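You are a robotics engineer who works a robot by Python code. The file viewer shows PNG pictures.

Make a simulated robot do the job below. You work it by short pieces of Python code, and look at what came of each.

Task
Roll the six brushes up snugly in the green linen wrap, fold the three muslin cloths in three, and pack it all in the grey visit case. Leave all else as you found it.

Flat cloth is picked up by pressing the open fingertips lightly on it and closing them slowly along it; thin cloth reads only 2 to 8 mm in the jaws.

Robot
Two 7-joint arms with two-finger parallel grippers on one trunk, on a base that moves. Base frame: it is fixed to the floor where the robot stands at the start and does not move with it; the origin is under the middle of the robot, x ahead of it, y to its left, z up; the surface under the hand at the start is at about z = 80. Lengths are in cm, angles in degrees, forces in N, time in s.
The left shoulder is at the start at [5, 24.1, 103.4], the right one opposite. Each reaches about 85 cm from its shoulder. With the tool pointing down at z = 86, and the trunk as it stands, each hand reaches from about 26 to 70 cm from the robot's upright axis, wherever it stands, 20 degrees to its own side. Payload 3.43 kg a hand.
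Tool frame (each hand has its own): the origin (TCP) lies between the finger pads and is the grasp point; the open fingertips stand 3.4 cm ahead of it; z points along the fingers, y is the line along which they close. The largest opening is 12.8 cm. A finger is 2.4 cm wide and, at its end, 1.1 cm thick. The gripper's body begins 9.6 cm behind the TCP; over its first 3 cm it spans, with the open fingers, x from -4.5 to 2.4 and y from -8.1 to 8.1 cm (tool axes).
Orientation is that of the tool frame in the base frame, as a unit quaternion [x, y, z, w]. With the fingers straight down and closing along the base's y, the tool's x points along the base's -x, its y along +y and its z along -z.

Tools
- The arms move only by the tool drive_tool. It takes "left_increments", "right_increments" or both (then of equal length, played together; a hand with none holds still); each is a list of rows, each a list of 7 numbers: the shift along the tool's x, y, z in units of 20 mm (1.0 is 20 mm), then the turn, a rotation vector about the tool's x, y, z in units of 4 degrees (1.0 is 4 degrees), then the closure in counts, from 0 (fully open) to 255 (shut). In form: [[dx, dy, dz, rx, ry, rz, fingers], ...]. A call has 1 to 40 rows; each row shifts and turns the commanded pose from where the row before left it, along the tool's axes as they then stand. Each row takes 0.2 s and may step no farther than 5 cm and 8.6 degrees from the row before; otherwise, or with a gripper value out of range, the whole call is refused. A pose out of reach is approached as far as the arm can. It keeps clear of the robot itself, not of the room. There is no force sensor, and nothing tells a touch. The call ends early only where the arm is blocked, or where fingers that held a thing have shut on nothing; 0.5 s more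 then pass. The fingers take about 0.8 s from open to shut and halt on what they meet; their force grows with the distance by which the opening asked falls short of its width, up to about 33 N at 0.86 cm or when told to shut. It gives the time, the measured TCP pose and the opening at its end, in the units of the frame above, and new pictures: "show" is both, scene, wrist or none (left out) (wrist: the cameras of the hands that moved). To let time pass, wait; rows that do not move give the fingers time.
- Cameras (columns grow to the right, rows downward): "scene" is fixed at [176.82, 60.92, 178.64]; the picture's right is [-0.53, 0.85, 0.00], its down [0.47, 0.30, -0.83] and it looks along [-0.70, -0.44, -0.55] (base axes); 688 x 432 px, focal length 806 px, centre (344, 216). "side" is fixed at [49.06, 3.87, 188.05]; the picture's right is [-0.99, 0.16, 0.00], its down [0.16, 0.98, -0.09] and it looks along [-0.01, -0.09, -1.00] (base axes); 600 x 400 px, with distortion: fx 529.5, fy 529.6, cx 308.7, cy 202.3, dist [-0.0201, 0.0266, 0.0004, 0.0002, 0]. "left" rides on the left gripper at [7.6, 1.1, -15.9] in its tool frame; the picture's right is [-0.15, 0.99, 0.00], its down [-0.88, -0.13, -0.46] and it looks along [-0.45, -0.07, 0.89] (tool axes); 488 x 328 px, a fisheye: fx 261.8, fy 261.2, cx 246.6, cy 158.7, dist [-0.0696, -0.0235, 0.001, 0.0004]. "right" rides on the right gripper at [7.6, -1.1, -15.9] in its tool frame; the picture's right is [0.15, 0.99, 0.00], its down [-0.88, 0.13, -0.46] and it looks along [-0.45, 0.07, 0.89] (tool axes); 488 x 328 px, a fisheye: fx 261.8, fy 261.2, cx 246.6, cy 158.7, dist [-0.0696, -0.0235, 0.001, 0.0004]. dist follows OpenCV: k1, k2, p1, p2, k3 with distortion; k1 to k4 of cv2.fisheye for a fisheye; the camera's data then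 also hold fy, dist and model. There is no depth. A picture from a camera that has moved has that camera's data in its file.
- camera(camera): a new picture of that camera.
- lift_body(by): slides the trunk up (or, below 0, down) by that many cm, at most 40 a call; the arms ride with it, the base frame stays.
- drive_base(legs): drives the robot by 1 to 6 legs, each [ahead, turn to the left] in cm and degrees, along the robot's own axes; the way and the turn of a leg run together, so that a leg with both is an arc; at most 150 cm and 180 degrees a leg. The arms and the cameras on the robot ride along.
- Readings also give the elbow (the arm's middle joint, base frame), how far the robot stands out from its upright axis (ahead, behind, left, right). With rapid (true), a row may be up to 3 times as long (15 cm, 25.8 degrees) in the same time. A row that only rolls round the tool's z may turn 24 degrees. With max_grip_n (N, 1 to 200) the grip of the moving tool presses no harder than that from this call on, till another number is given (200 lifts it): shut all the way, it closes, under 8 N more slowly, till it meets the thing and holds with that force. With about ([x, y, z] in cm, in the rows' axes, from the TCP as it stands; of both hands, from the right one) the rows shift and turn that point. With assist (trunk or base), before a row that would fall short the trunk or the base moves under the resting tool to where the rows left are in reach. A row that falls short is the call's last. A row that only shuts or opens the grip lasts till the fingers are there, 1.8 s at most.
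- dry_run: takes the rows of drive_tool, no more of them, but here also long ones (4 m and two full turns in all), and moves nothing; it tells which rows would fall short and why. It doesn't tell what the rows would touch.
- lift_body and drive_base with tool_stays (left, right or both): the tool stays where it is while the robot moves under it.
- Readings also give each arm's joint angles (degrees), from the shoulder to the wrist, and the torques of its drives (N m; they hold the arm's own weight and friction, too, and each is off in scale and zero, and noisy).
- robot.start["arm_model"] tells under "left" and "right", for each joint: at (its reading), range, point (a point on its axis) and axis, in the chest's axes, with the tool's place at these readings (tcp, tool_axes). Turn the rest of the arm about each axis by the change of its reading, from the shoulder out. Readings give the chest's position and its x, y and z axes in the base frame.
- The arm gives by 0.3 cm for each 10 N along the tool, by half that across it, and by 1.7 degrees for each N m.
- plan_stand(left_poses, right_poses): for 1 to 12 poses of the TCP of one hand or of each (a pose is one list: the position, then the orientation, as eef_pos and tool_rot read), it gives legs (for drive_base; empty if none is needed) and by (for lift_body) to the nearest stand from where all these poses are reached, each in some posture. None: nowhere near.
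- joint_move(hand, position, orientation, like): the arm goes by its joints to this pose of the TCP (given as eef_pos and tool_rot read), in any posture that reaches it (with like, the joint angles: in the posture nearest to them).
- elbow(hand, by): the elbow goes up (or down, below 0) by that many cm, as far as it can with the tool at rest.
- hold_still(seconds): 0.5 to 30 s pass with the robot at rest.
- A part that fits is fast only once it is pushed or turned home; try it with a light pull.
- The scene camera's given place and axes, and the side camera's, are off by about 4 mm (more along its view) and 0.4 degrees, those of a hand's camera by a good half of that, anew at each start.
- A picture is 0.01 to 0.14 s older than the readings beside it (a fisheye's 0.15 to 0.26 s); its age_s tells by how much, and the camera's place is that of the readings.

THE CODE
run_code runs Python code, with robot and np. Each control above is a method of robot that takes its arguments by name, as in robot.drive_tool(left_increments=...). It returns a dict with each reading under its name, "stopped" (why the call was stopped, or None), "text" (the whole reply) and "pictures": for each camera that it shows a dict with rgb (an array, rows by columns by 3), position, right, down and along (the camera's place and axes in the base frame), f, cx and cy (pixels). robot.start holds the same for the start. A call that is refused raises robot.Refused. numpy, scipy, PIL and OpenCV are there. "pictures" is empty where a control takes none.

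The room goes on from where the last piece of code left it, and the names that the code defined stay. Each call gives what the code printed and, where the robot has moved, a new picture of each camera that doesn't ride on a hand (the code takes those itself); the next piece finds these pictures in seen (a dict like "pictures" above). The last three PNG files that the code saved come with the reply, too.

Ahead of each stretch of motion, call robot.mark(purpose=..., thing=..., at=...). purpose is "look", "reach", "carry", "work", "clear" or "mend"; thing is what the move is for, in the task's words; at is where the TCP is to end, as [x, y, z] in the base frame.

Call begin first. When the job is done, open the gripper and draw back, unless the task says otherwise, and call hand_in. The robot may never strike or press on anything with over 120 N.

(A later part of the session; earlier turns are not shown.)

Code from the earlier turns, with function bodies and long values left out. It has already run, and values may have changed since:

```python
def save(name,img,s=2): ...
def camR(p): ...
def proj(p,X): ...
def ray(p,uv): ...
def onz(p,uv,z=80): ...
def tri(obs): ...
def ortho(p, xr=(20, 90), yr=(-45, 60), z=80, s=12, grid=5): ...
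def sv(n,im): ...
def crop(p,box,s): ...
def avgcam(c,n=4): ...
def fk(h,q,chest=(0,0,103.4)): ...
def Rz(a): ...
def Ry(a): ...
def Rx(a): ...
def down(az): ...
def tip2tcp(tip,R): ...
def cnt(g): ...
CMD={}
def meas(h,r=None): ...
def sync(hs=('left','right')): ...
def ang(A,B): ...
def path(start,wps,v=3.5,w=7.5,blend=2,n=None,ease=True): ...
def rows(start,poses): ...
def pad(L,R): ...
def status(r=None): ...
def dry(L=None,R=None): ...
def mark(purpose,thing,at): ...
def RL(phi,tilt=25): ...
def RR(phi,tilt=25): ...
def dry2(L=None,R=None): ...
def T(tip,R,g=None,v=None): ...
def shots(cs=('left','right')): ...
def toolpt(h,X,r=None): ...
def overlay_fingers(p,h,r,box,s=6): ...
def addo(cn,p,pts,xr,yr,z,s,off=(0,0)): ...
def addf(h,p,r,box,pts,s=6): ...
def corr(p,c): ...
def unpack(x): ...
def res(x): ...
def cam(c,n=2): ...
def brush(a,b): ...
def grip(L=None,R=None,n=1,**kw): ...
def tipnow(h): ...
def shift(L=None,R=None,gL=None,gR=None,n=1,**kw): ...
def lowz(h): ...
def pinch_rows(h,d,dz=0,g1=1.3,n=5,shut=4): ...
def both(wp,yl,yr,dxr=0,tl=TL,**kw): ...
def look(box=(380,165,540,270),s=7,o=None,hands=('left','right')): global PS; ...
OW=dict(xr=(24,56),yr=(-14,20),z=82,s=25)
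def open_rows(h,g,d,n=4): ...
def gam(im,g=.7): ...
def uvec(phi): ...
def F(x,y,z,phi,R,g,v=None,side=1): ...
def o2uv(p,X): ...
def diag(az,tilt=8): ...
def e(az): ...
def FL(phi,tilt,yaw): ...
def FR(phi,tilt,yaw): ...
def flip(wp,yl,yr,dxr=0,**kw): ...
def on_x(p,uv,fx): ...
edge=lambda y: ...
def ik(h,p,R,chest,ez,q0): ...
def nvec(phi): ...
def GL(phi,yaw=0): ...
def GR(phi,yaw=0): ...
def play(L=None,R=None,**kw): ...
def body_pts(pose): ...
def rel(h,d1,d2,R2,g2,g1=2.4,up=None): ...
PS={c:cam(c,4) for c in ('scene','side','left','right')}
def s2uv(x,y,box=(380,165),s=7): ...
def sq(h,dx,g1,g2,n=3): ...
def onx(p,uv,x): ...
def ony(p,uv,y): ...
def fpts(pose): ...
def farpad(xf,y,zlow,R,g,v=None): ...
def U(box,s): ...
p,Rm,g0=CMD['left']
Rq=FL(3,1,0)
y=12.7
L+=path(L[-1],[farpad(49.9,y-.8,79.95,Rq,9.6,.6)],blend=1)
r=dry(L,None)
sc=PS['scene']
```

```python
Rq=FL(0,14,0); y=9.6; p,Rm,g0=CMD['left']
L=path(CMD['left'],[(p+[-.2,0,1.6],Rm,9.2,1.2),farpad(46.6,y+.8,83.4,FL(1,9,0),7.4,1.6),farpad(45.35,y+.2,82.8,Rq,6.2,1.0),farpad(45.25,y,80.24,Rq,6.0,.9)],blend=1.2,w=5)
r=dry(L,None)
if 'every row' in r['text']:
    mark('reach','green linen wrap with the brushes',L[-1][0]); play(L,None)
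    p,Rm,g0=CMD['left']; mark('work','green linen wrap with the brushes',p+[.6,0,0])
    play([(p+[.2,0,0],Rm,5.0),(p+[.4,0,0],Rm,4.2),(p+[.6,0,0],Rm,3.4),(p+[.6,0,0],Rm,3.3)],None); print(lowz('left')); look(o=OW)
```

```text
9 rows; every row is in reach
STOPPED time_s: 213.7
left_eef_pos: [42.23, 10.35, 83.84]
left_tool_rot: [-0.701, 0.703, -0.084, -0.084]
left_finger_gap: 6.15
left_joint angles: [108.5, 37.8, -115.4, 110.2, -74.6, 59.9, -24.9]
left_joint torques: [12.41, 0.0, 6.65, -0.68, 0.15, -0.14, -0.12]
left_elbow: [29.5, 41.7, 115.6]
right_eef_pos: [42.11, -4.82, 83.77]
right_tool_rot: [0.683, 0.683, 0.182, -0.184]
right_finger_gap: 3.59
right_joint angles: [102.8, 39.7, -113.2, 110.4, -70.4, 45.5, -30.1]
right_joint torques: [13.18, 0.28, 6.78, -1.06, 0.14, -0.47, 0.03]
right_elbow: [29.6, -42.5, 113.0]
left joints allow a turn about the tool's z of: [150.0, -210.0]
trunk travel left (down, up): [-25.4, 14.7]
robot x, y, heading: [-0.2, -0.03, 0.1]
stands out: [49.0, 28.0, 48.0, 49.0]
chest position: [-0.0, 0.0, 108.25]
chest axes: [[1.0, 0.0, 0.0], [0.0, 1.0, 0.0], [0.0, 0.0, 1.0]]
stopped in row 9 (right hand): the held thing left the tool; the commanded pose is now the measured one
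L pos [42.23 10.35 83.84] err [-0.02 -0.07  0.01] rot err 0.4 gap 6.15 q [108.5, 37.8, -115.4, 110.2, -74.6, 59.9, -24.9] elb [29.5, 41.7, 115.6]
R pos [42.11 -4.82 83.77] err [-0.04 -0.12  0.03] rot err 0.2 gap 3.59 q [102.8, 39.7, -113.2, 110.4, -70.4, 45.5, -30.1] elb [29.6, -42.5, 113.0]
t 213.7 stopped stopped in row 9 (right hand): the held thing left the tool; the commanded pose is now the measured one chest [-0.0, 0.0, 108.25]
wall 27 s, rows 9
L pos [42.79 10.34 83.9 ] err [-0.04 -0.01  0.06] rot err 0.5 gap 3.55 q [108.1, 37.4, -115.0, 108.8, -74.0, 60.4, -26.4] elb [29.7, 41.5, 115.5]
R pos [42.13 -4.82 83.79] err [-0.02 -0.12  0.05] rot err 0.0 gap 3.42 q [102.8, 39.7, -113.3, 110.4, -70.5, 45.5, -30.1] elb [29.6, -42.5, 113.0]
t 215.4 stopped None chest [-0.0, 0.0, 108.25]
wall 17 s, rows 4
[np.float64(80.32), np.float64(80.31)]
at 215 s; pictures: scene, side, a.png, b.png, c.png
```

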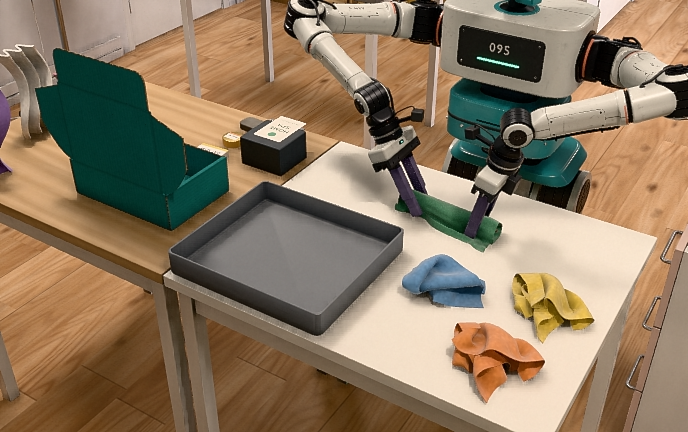

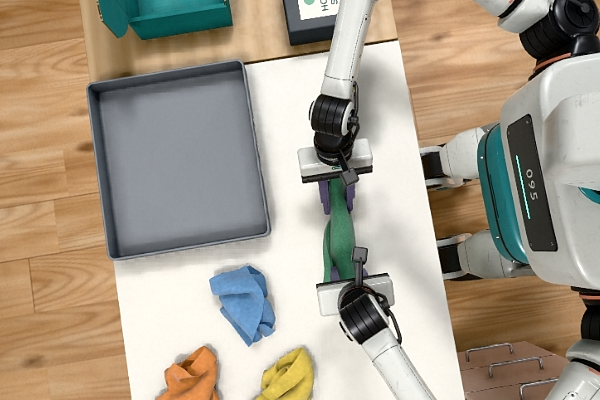

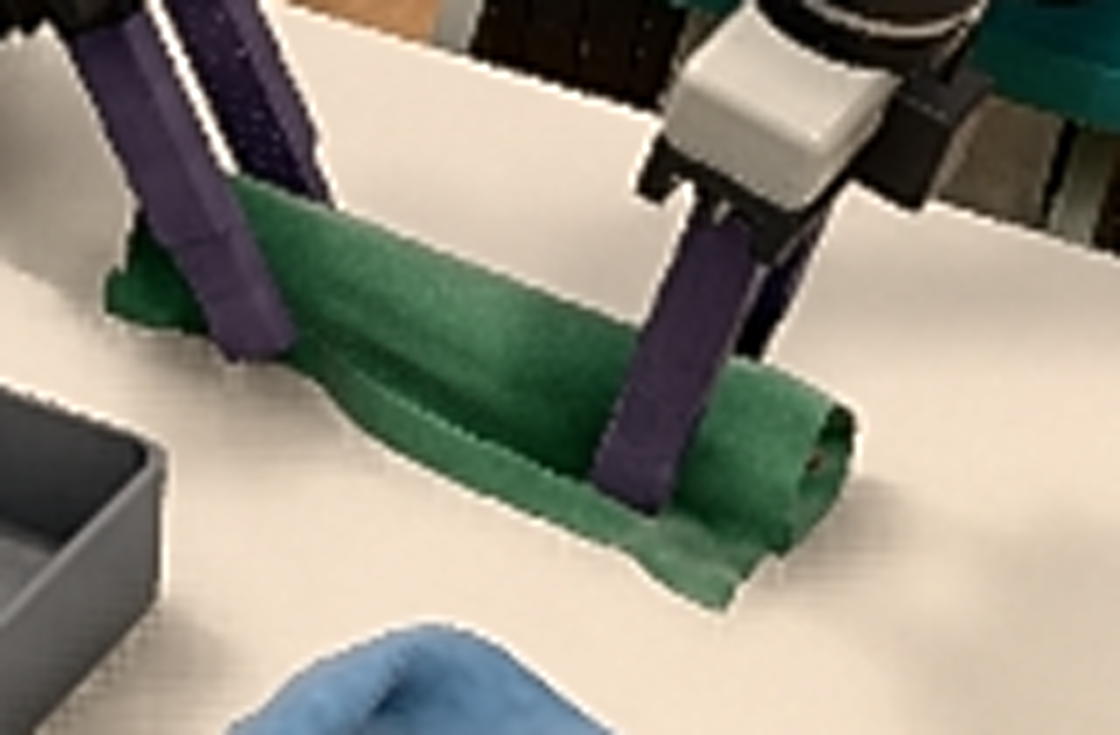

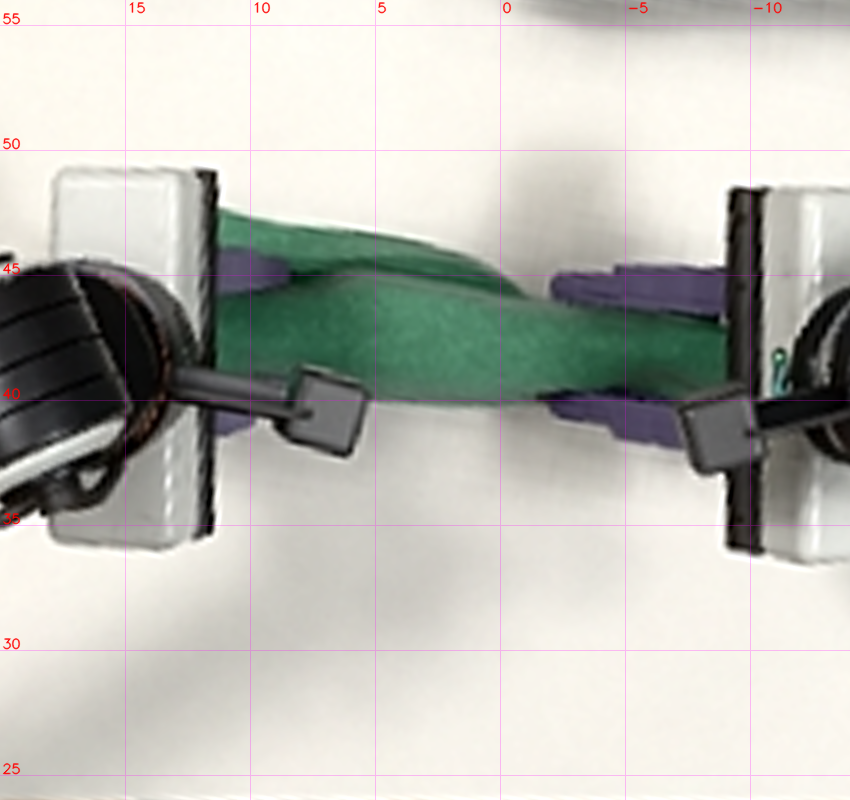

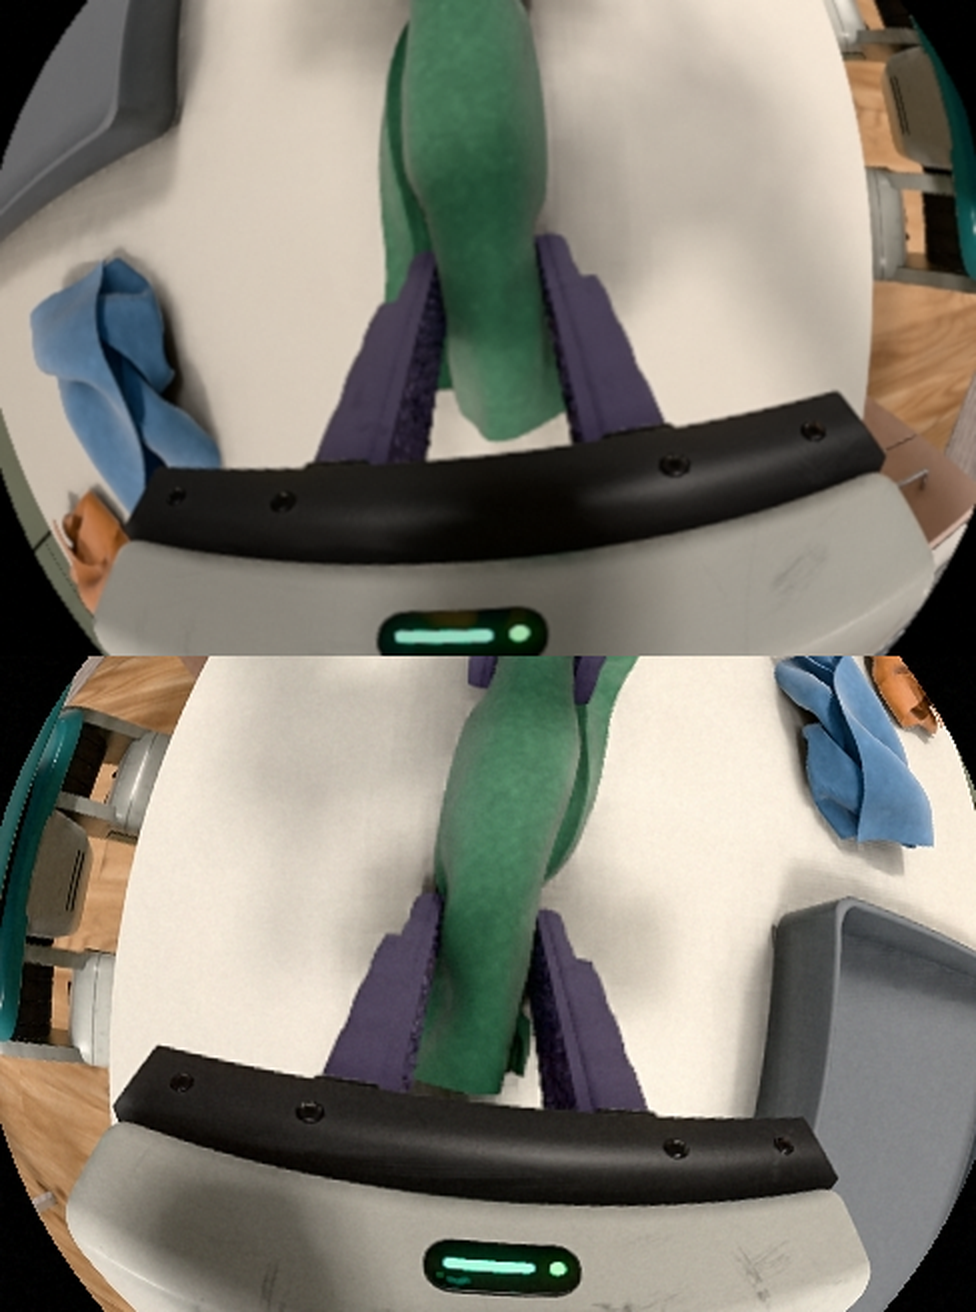

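```python
p,Rm,g0=CMD['right']
R=[(p,Rm,5.6)]
R+=path(R[-1],[(p+[.4,0,1.5],Rm,7.0),farpad(46.9,-1.5,83.6,FR(3,32,0),8.6)],v=1.4,blend=1.5)
r=dry(None,R)
if 'every row' in r['text']:
    mark('reach','green linen wrap (tail end)',R[-1][0]); play(None,R,max_grip_n=200); look(o=OW)
    sv('a.png',gam(crop(PS['scene'],(385,170,520,260),10),.7))
    for z in (81,82,83): print(onz(PS['scene'],s2uv(818,462),z).round(1))
```

```text
6 rows; every row is in reach
L pos [42.8  10.34 83.95] err [-0.03 -0.01  0.11] rot err 0.3 gap 3.49 q [108.2, 37.4, -115.0, 108.8, -74.0, 60.4, -26.2] elb [29.7, 41.5, 115.5]
R pos [42.7  -3.47 87.45] err [-0.05 -0.17  0.05] rot err 0.1 gap 8.61 q [103.5, 38.4, -108.3, 106.6, -63.0, 50.7, -32.3] elb [29.9, -41.9, 113.6]
t 217.4 stopped None chest [-0.01, -0.01, 108.25]
wall 21 s, rows 6
[40.9 14.  81. ]
[42.3 14.5 82. ]
[43.7 15.  83. ]
at 217 s; pictures: scene, side, b.png, c.png, a.png
```

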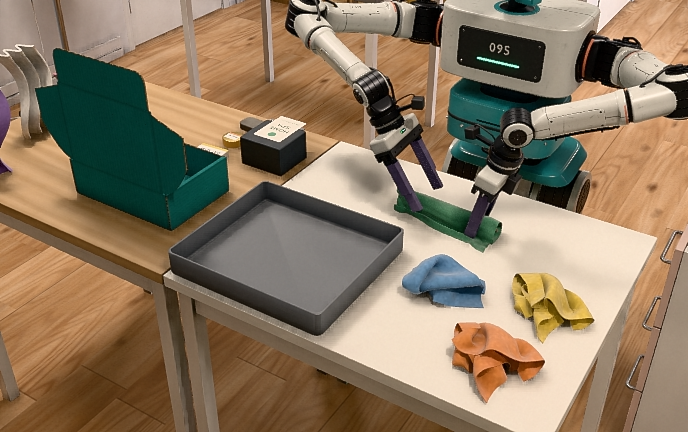

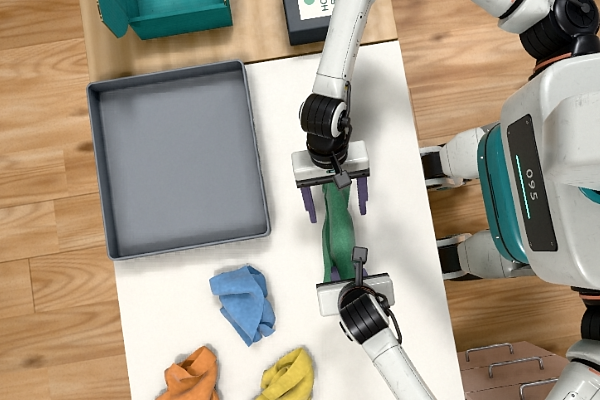

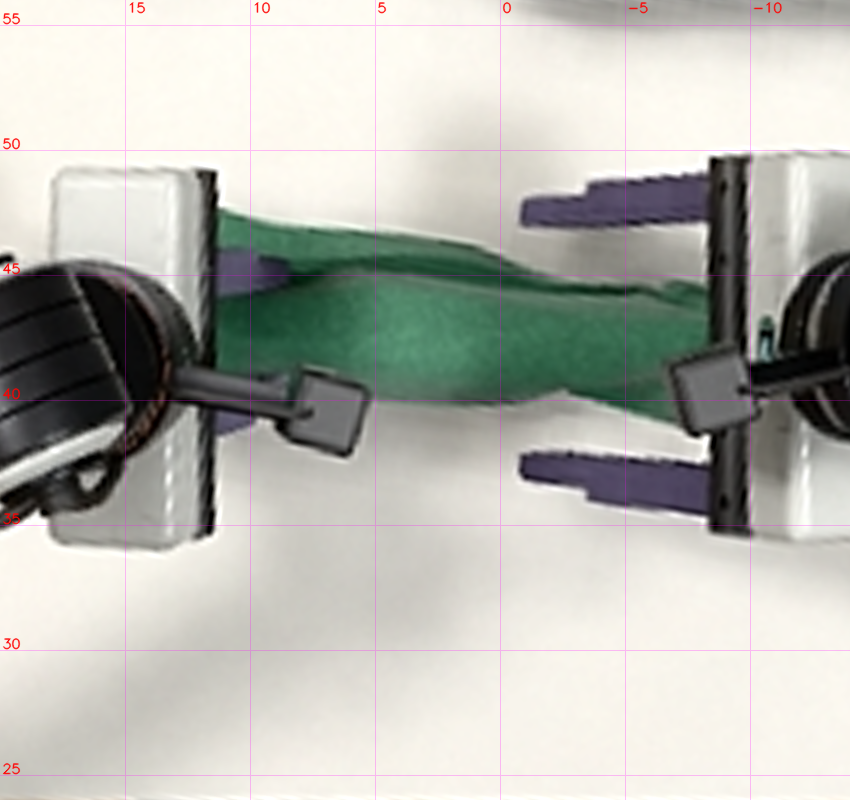

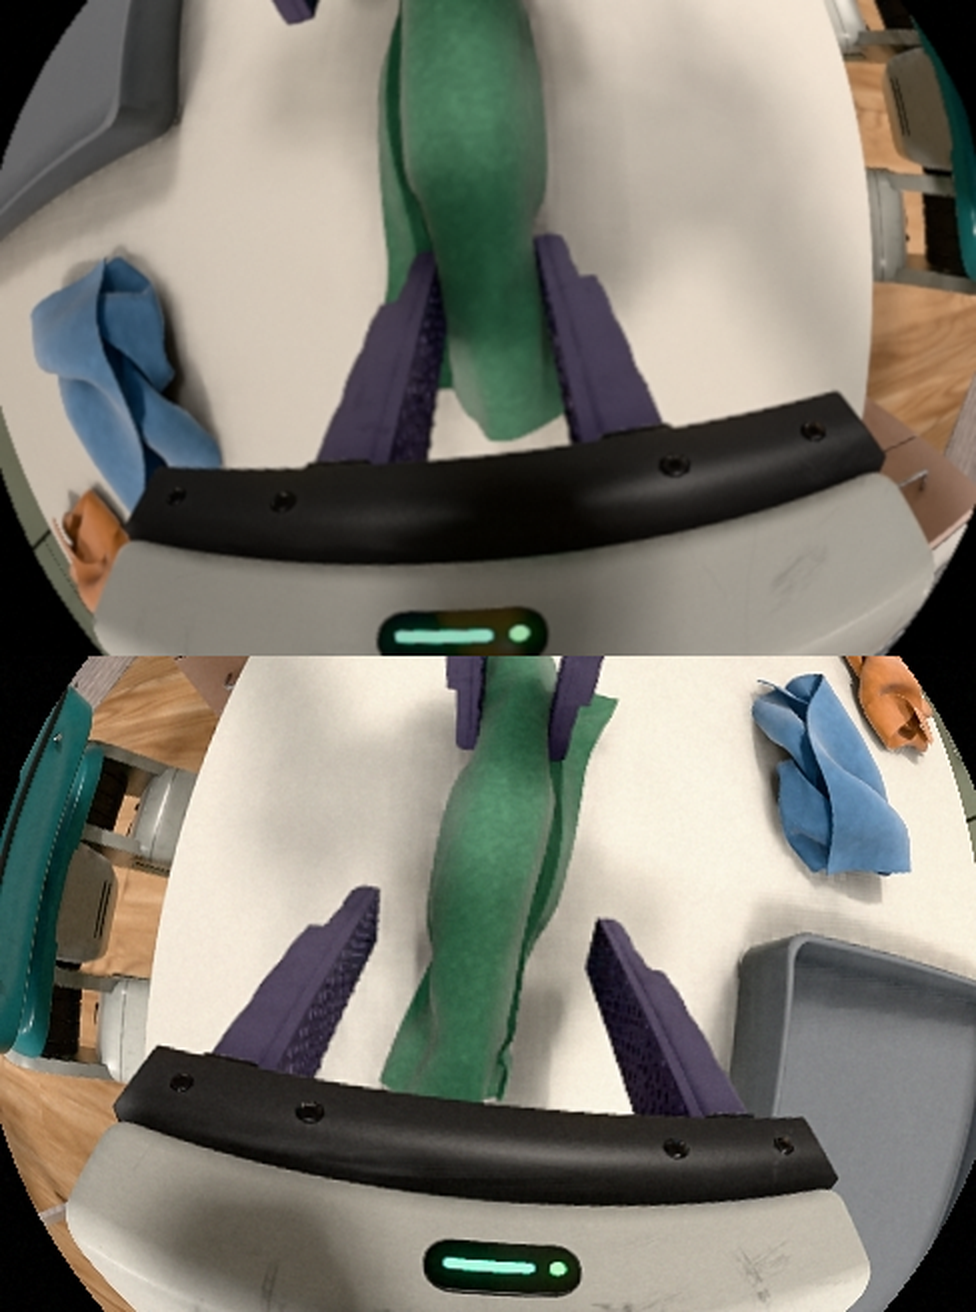

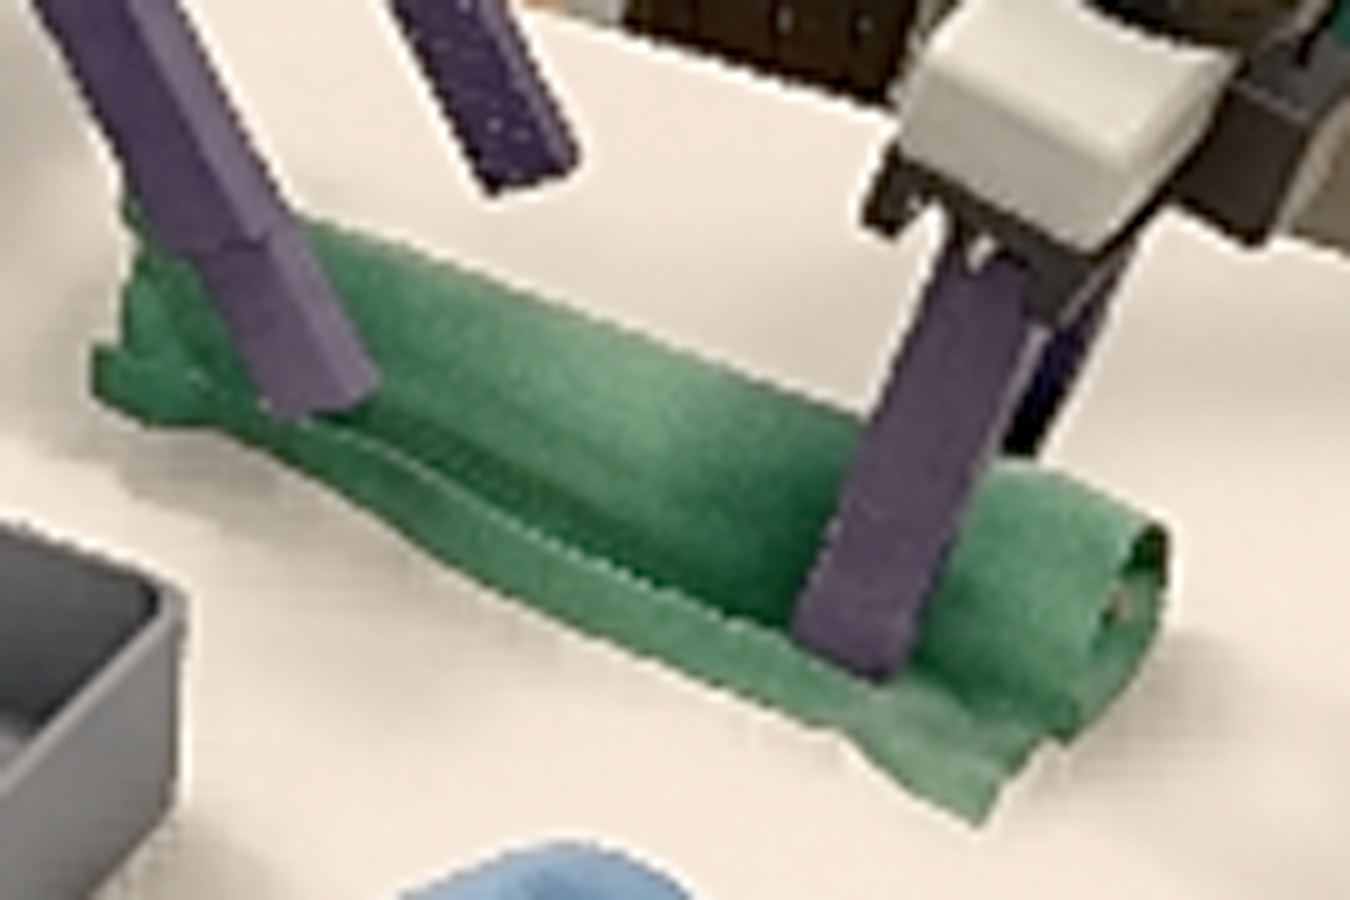

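```python
Rq=FR(3,36,0); y=2.3
R=path(CMD['right'],[farpad(45.5,y-.3,82.6,Rq,9.6,1.4),farpad(45.35,y,79.93,Rq,9.6,.9)],blend=1.2,w=5)
R+=[R[-1]]
R+=path(R[-1],[farpad(48.6,y+.3,79.93,Rq,9.6,.6)],blend=1)
r=dry(None,R)
if 'every row' in r['text']:
    mark('work','green linen wrap (tail end)',R[-1][0]); play(None,R); print(lowz('right')); look(o=OW)
    sv('a.png',gam(crop(PS['scene'],(385,170,520,260),10),.7))
```

```text
15 rows; every row is in reach
L pos [42.8  10.34 83.95] err [-0.03 -0.01  0.11] rot err 0.3 gap 3.49 q [108.3, 37.5, -115.0, 108.8, -73.9, 60.4, -26.2] elb [29.7, 41.49, 115.4]
R pos [43.89  0.5  83.8 ] err [-0.05 -0.1   0.11] rot err 0.3 gap 9.62 q [97.1, 32.7, -108.7, 101.4, -64.1, 43.6, -34.4] elb [32.0, -39.3, 110.8]
t 220.7 stopped None chest [-0.03, 0.0, 108.15]
wall 28 s, rows 15
[np.float64(80.04), np.float64(80.6)]
at 221 s; pictures: scene, side, b.png, c.png, a.png
```

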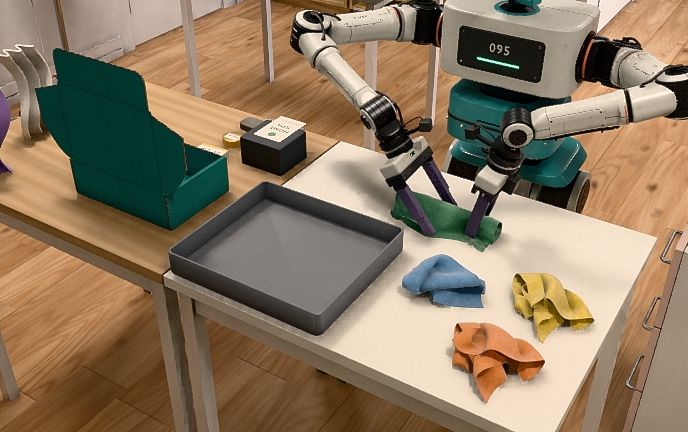

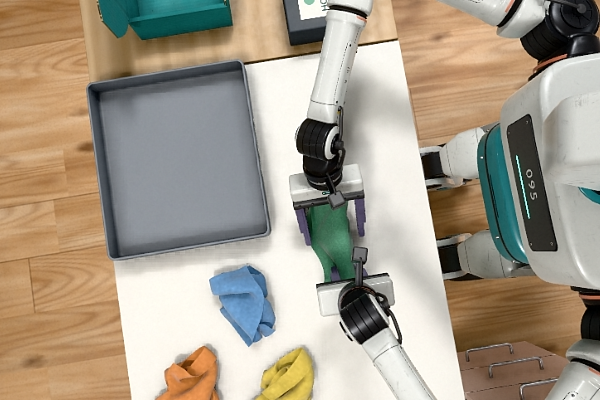

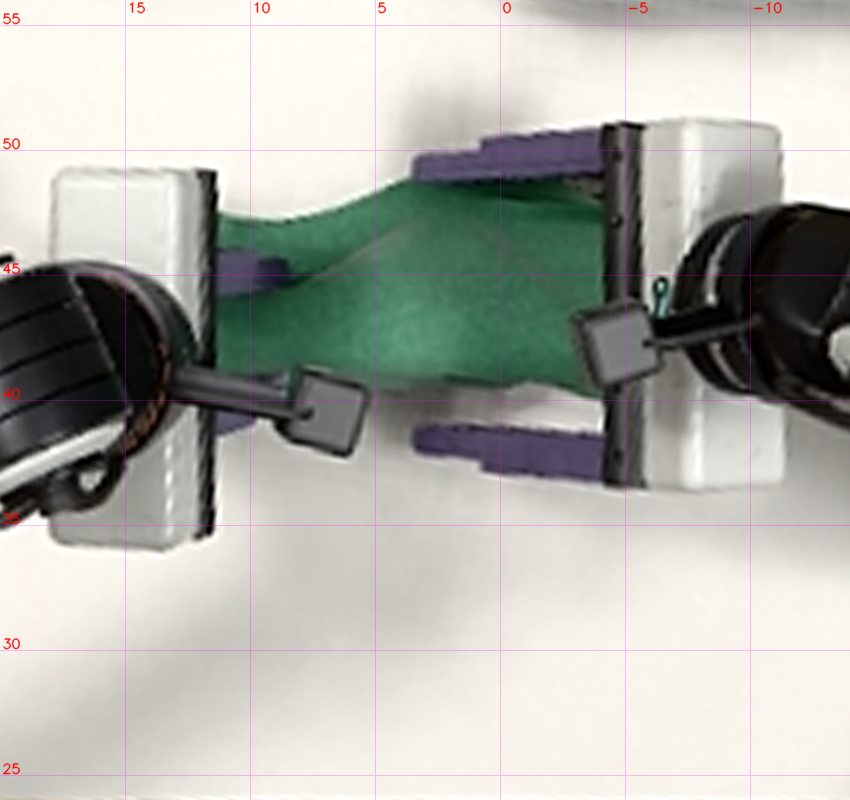

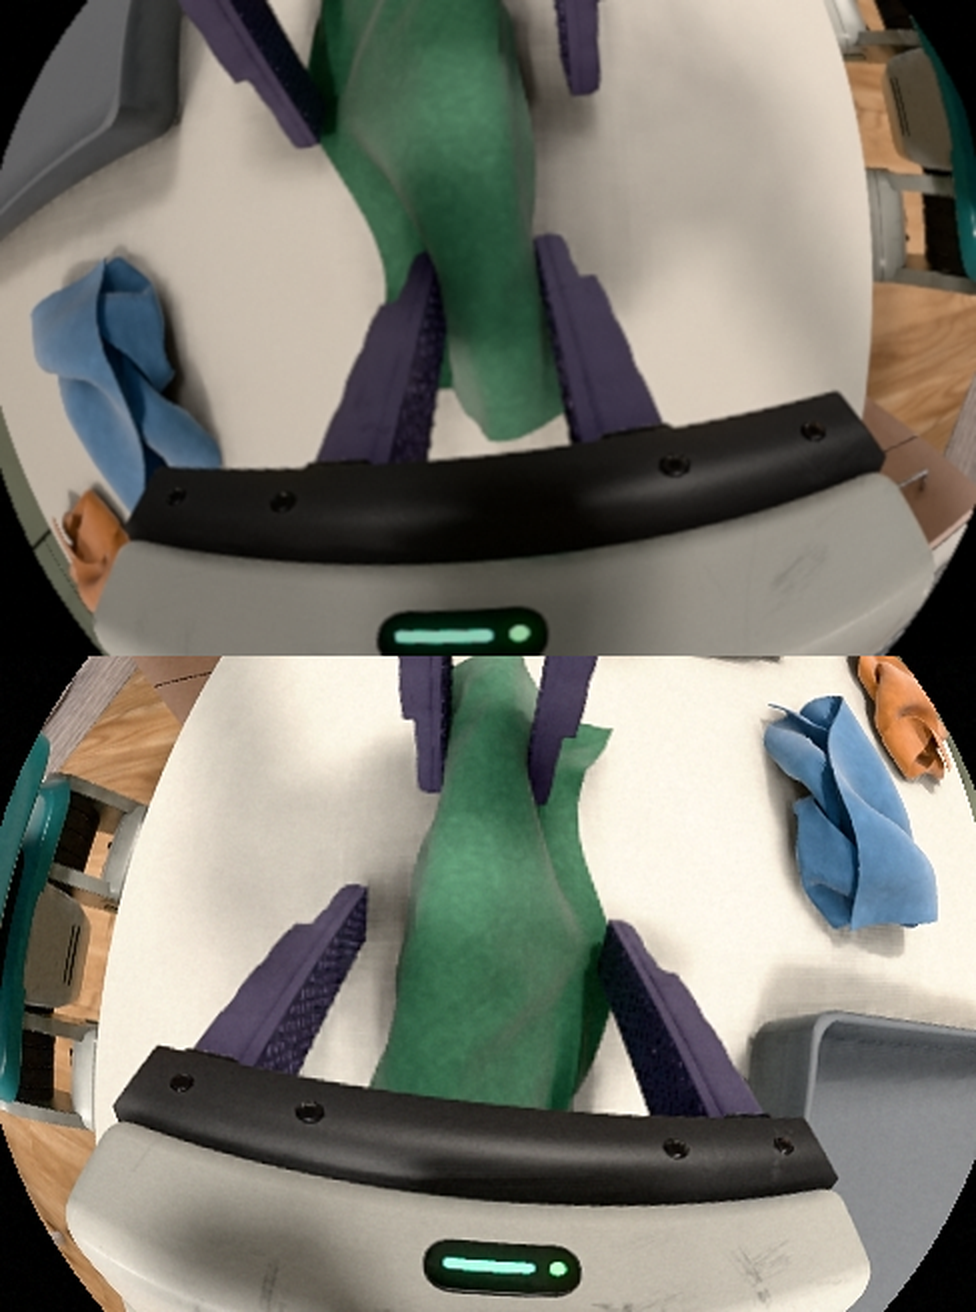

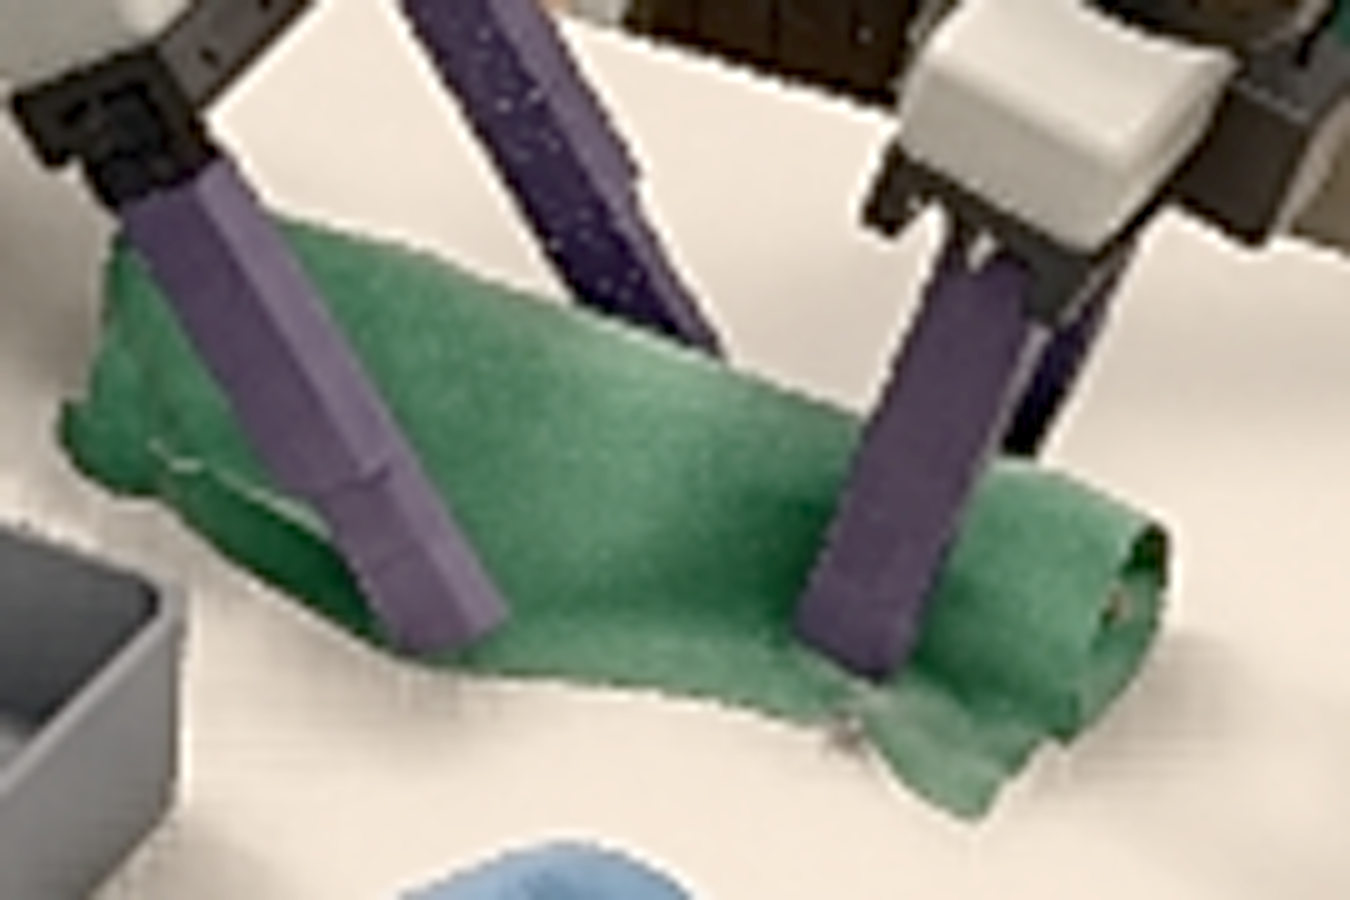

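```python
p,Rm,g0=CMD['right']
R=path(CMD['right'],[(p+[0,-.5,1.8],Rm,9.6,1.2),farpad(48.3,-3,84.6,FR(3,22,0),10.0),farpad(47.6,-8.2,85.0,FR(3,8,0),10.4)],v=1.8,w=6,blend=1.5)
r=dry(None,R)
if 'every row' in r['text']:
    mark('reach','green linen wrap (tail corner)',R[-1][0]); play(None,R); look(o=OW)
    sv('a.png',gam(crop(PS['scene'],(380,170,515,260),10),.7))
```

```text
9 rows; every row is in reach
L pos [42.8  10.35 83.95] err [-0.03  0.    0.11] rot err 0.3 gap 3.49 q [108.2, 37.4, -115.0, 108.8, -74.0, 60.4, -26.2] elb [29.7, 41.5, 115.5]
R pos [42.52 -8.82 88.88] err [-0.06 -0.15  0.02] rot err 0.2 gap 10.31 q [115.0, 30.3, -113.9, 103.9, -64.7, 69.1, -25.0] elb [30.4, -38.2, 119.2]
t 222.9 stopped None chest [-0.02, 0.0, 108.23]
wall 19 s, rows 9
at 223 s; pictures: scene, side, b.png, c.png, a.png
```

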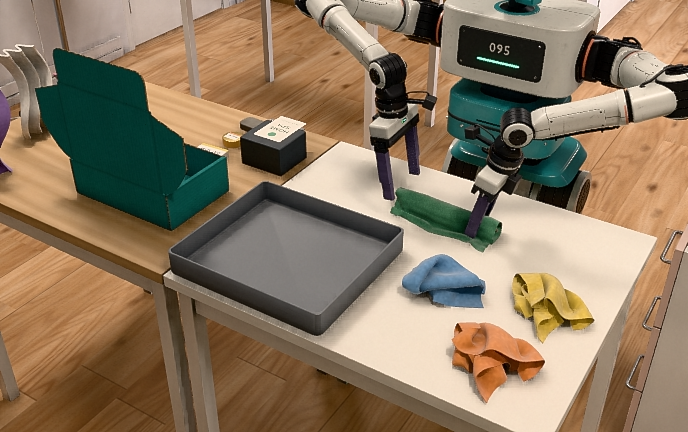

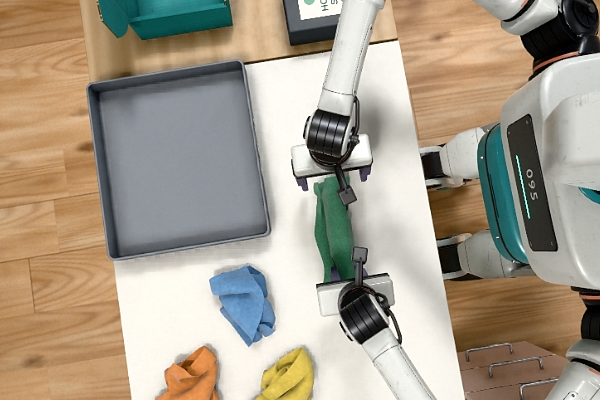

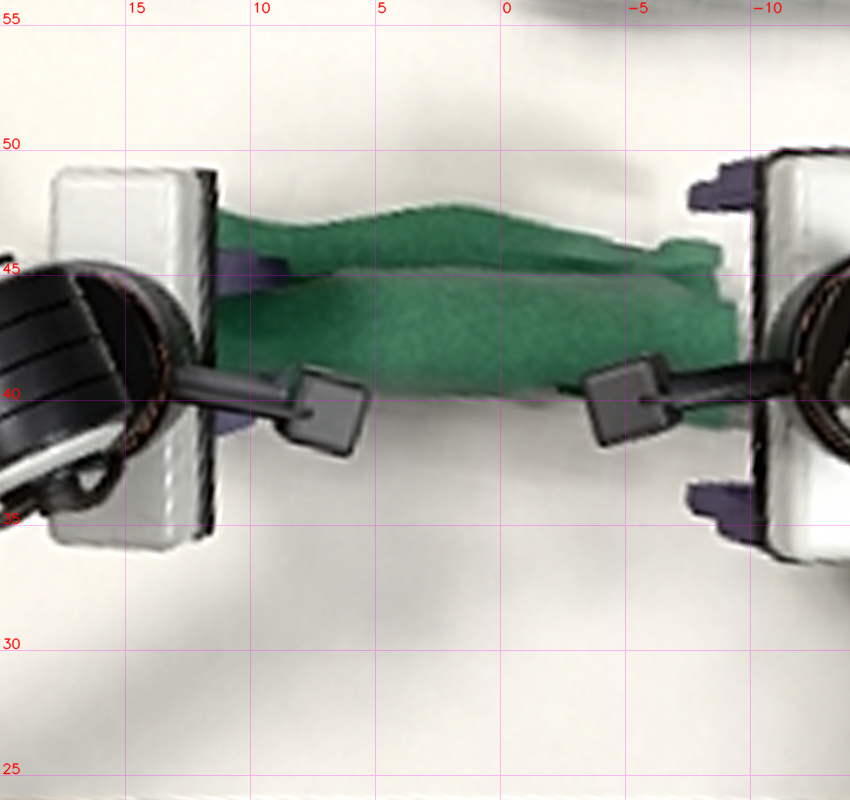

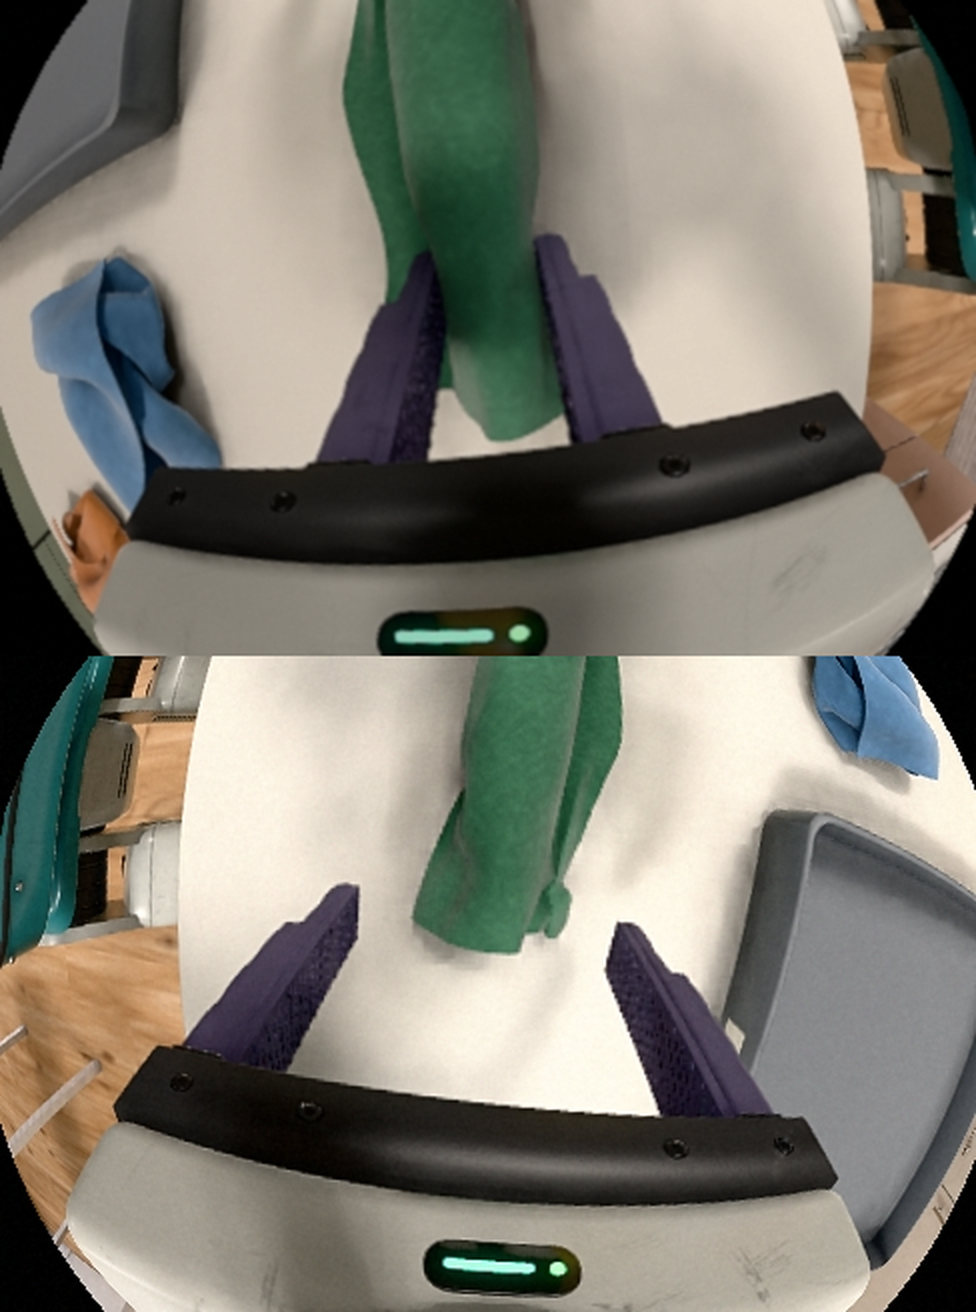

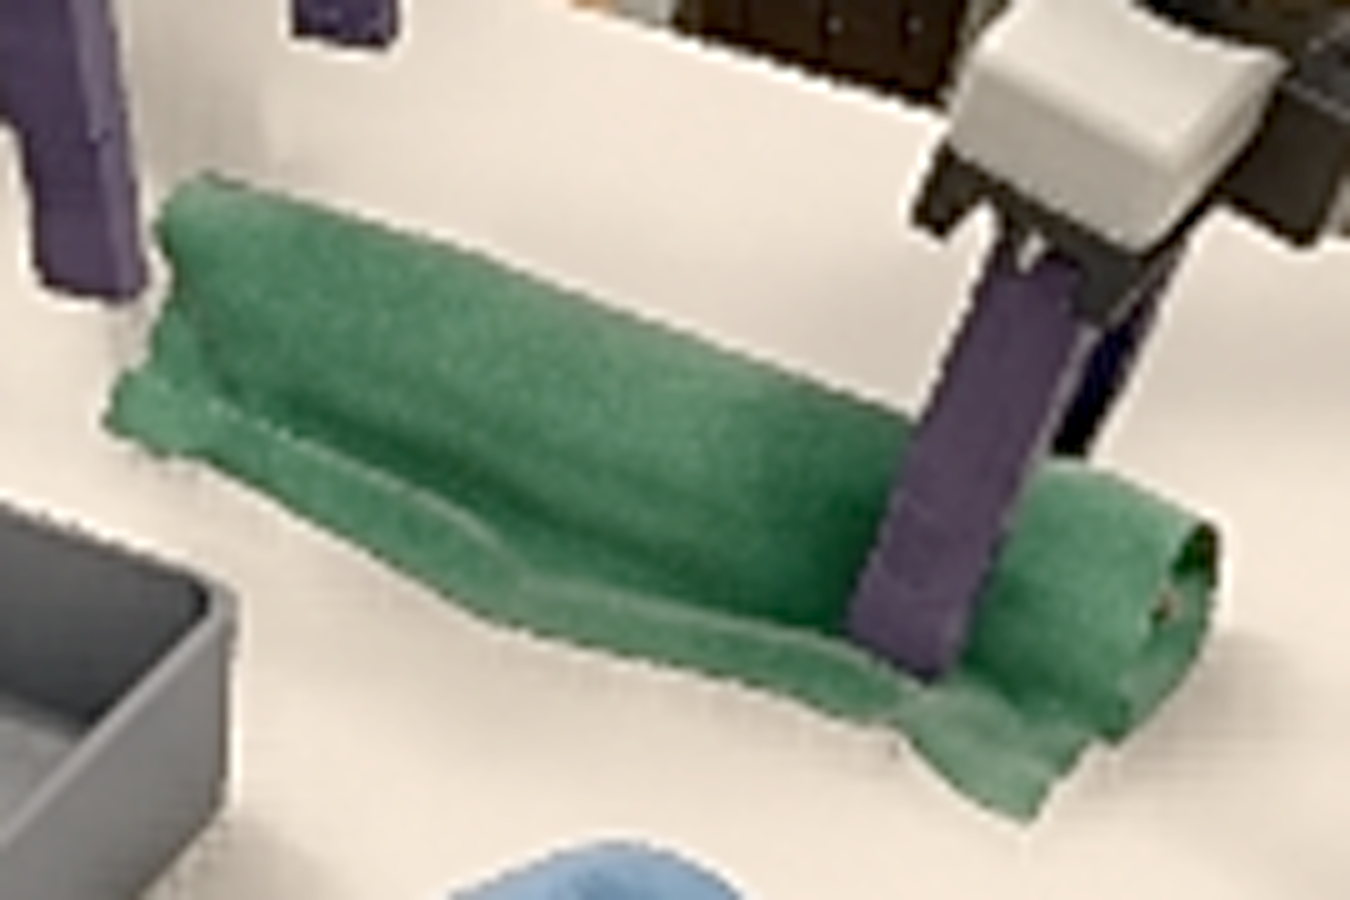

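```python
Rq=FR(3,1,0); y=-7.1
R=path(CMD['right'],[farpad(45.45,y-.2,83.0,Rq,10.4,1.4),farpad(45.3,y,79.93,Rq,10.4,.9)],blend=1.2,w=5)
R+=[R[-1]]
R+=path(R[-1],[farpad(49.5,y+.3,79.93,Rq,10.4,.7)],blend=1)
r=dry(None,R)
if 'every row' in r['text']:
    mark('work','green linen wrap (tail corner)',R[-1][0]); play(None,R); print(lowz('right')); look(o=OW)
    sv('a.png',gam(crop(PS['scene'],(380,170,515,260),10),.7))
```

```text
15 rows; every row is in reach
L pos [42.8  10.34 83.96] err [-0.03 -0.01  0.12] rot err 0.2 gap 3.49 q [108.2, 37.4, -115.1, 108.8, -74.1, 60.3, -26.2] elb [29.7, 41.5, 115.5]
R pos [44.43 -6.98 83.8 ] err [-0.05 -0.12  0.12] rot err 0.3 gap 10.31 q [110.0, 19.7, -117.5, 95.6, -68.6, 68.8, -23.2] elb [33.3, -32.9, 117.6]
t 226.1 stopped None chest [-0.03, 0.0, 108.3]
wall 23 s, rows 15
[np.float64(80.07), np.float64(80.63)]
at 226 s; pictures: scene, side, b.png, c.png, a.png
```

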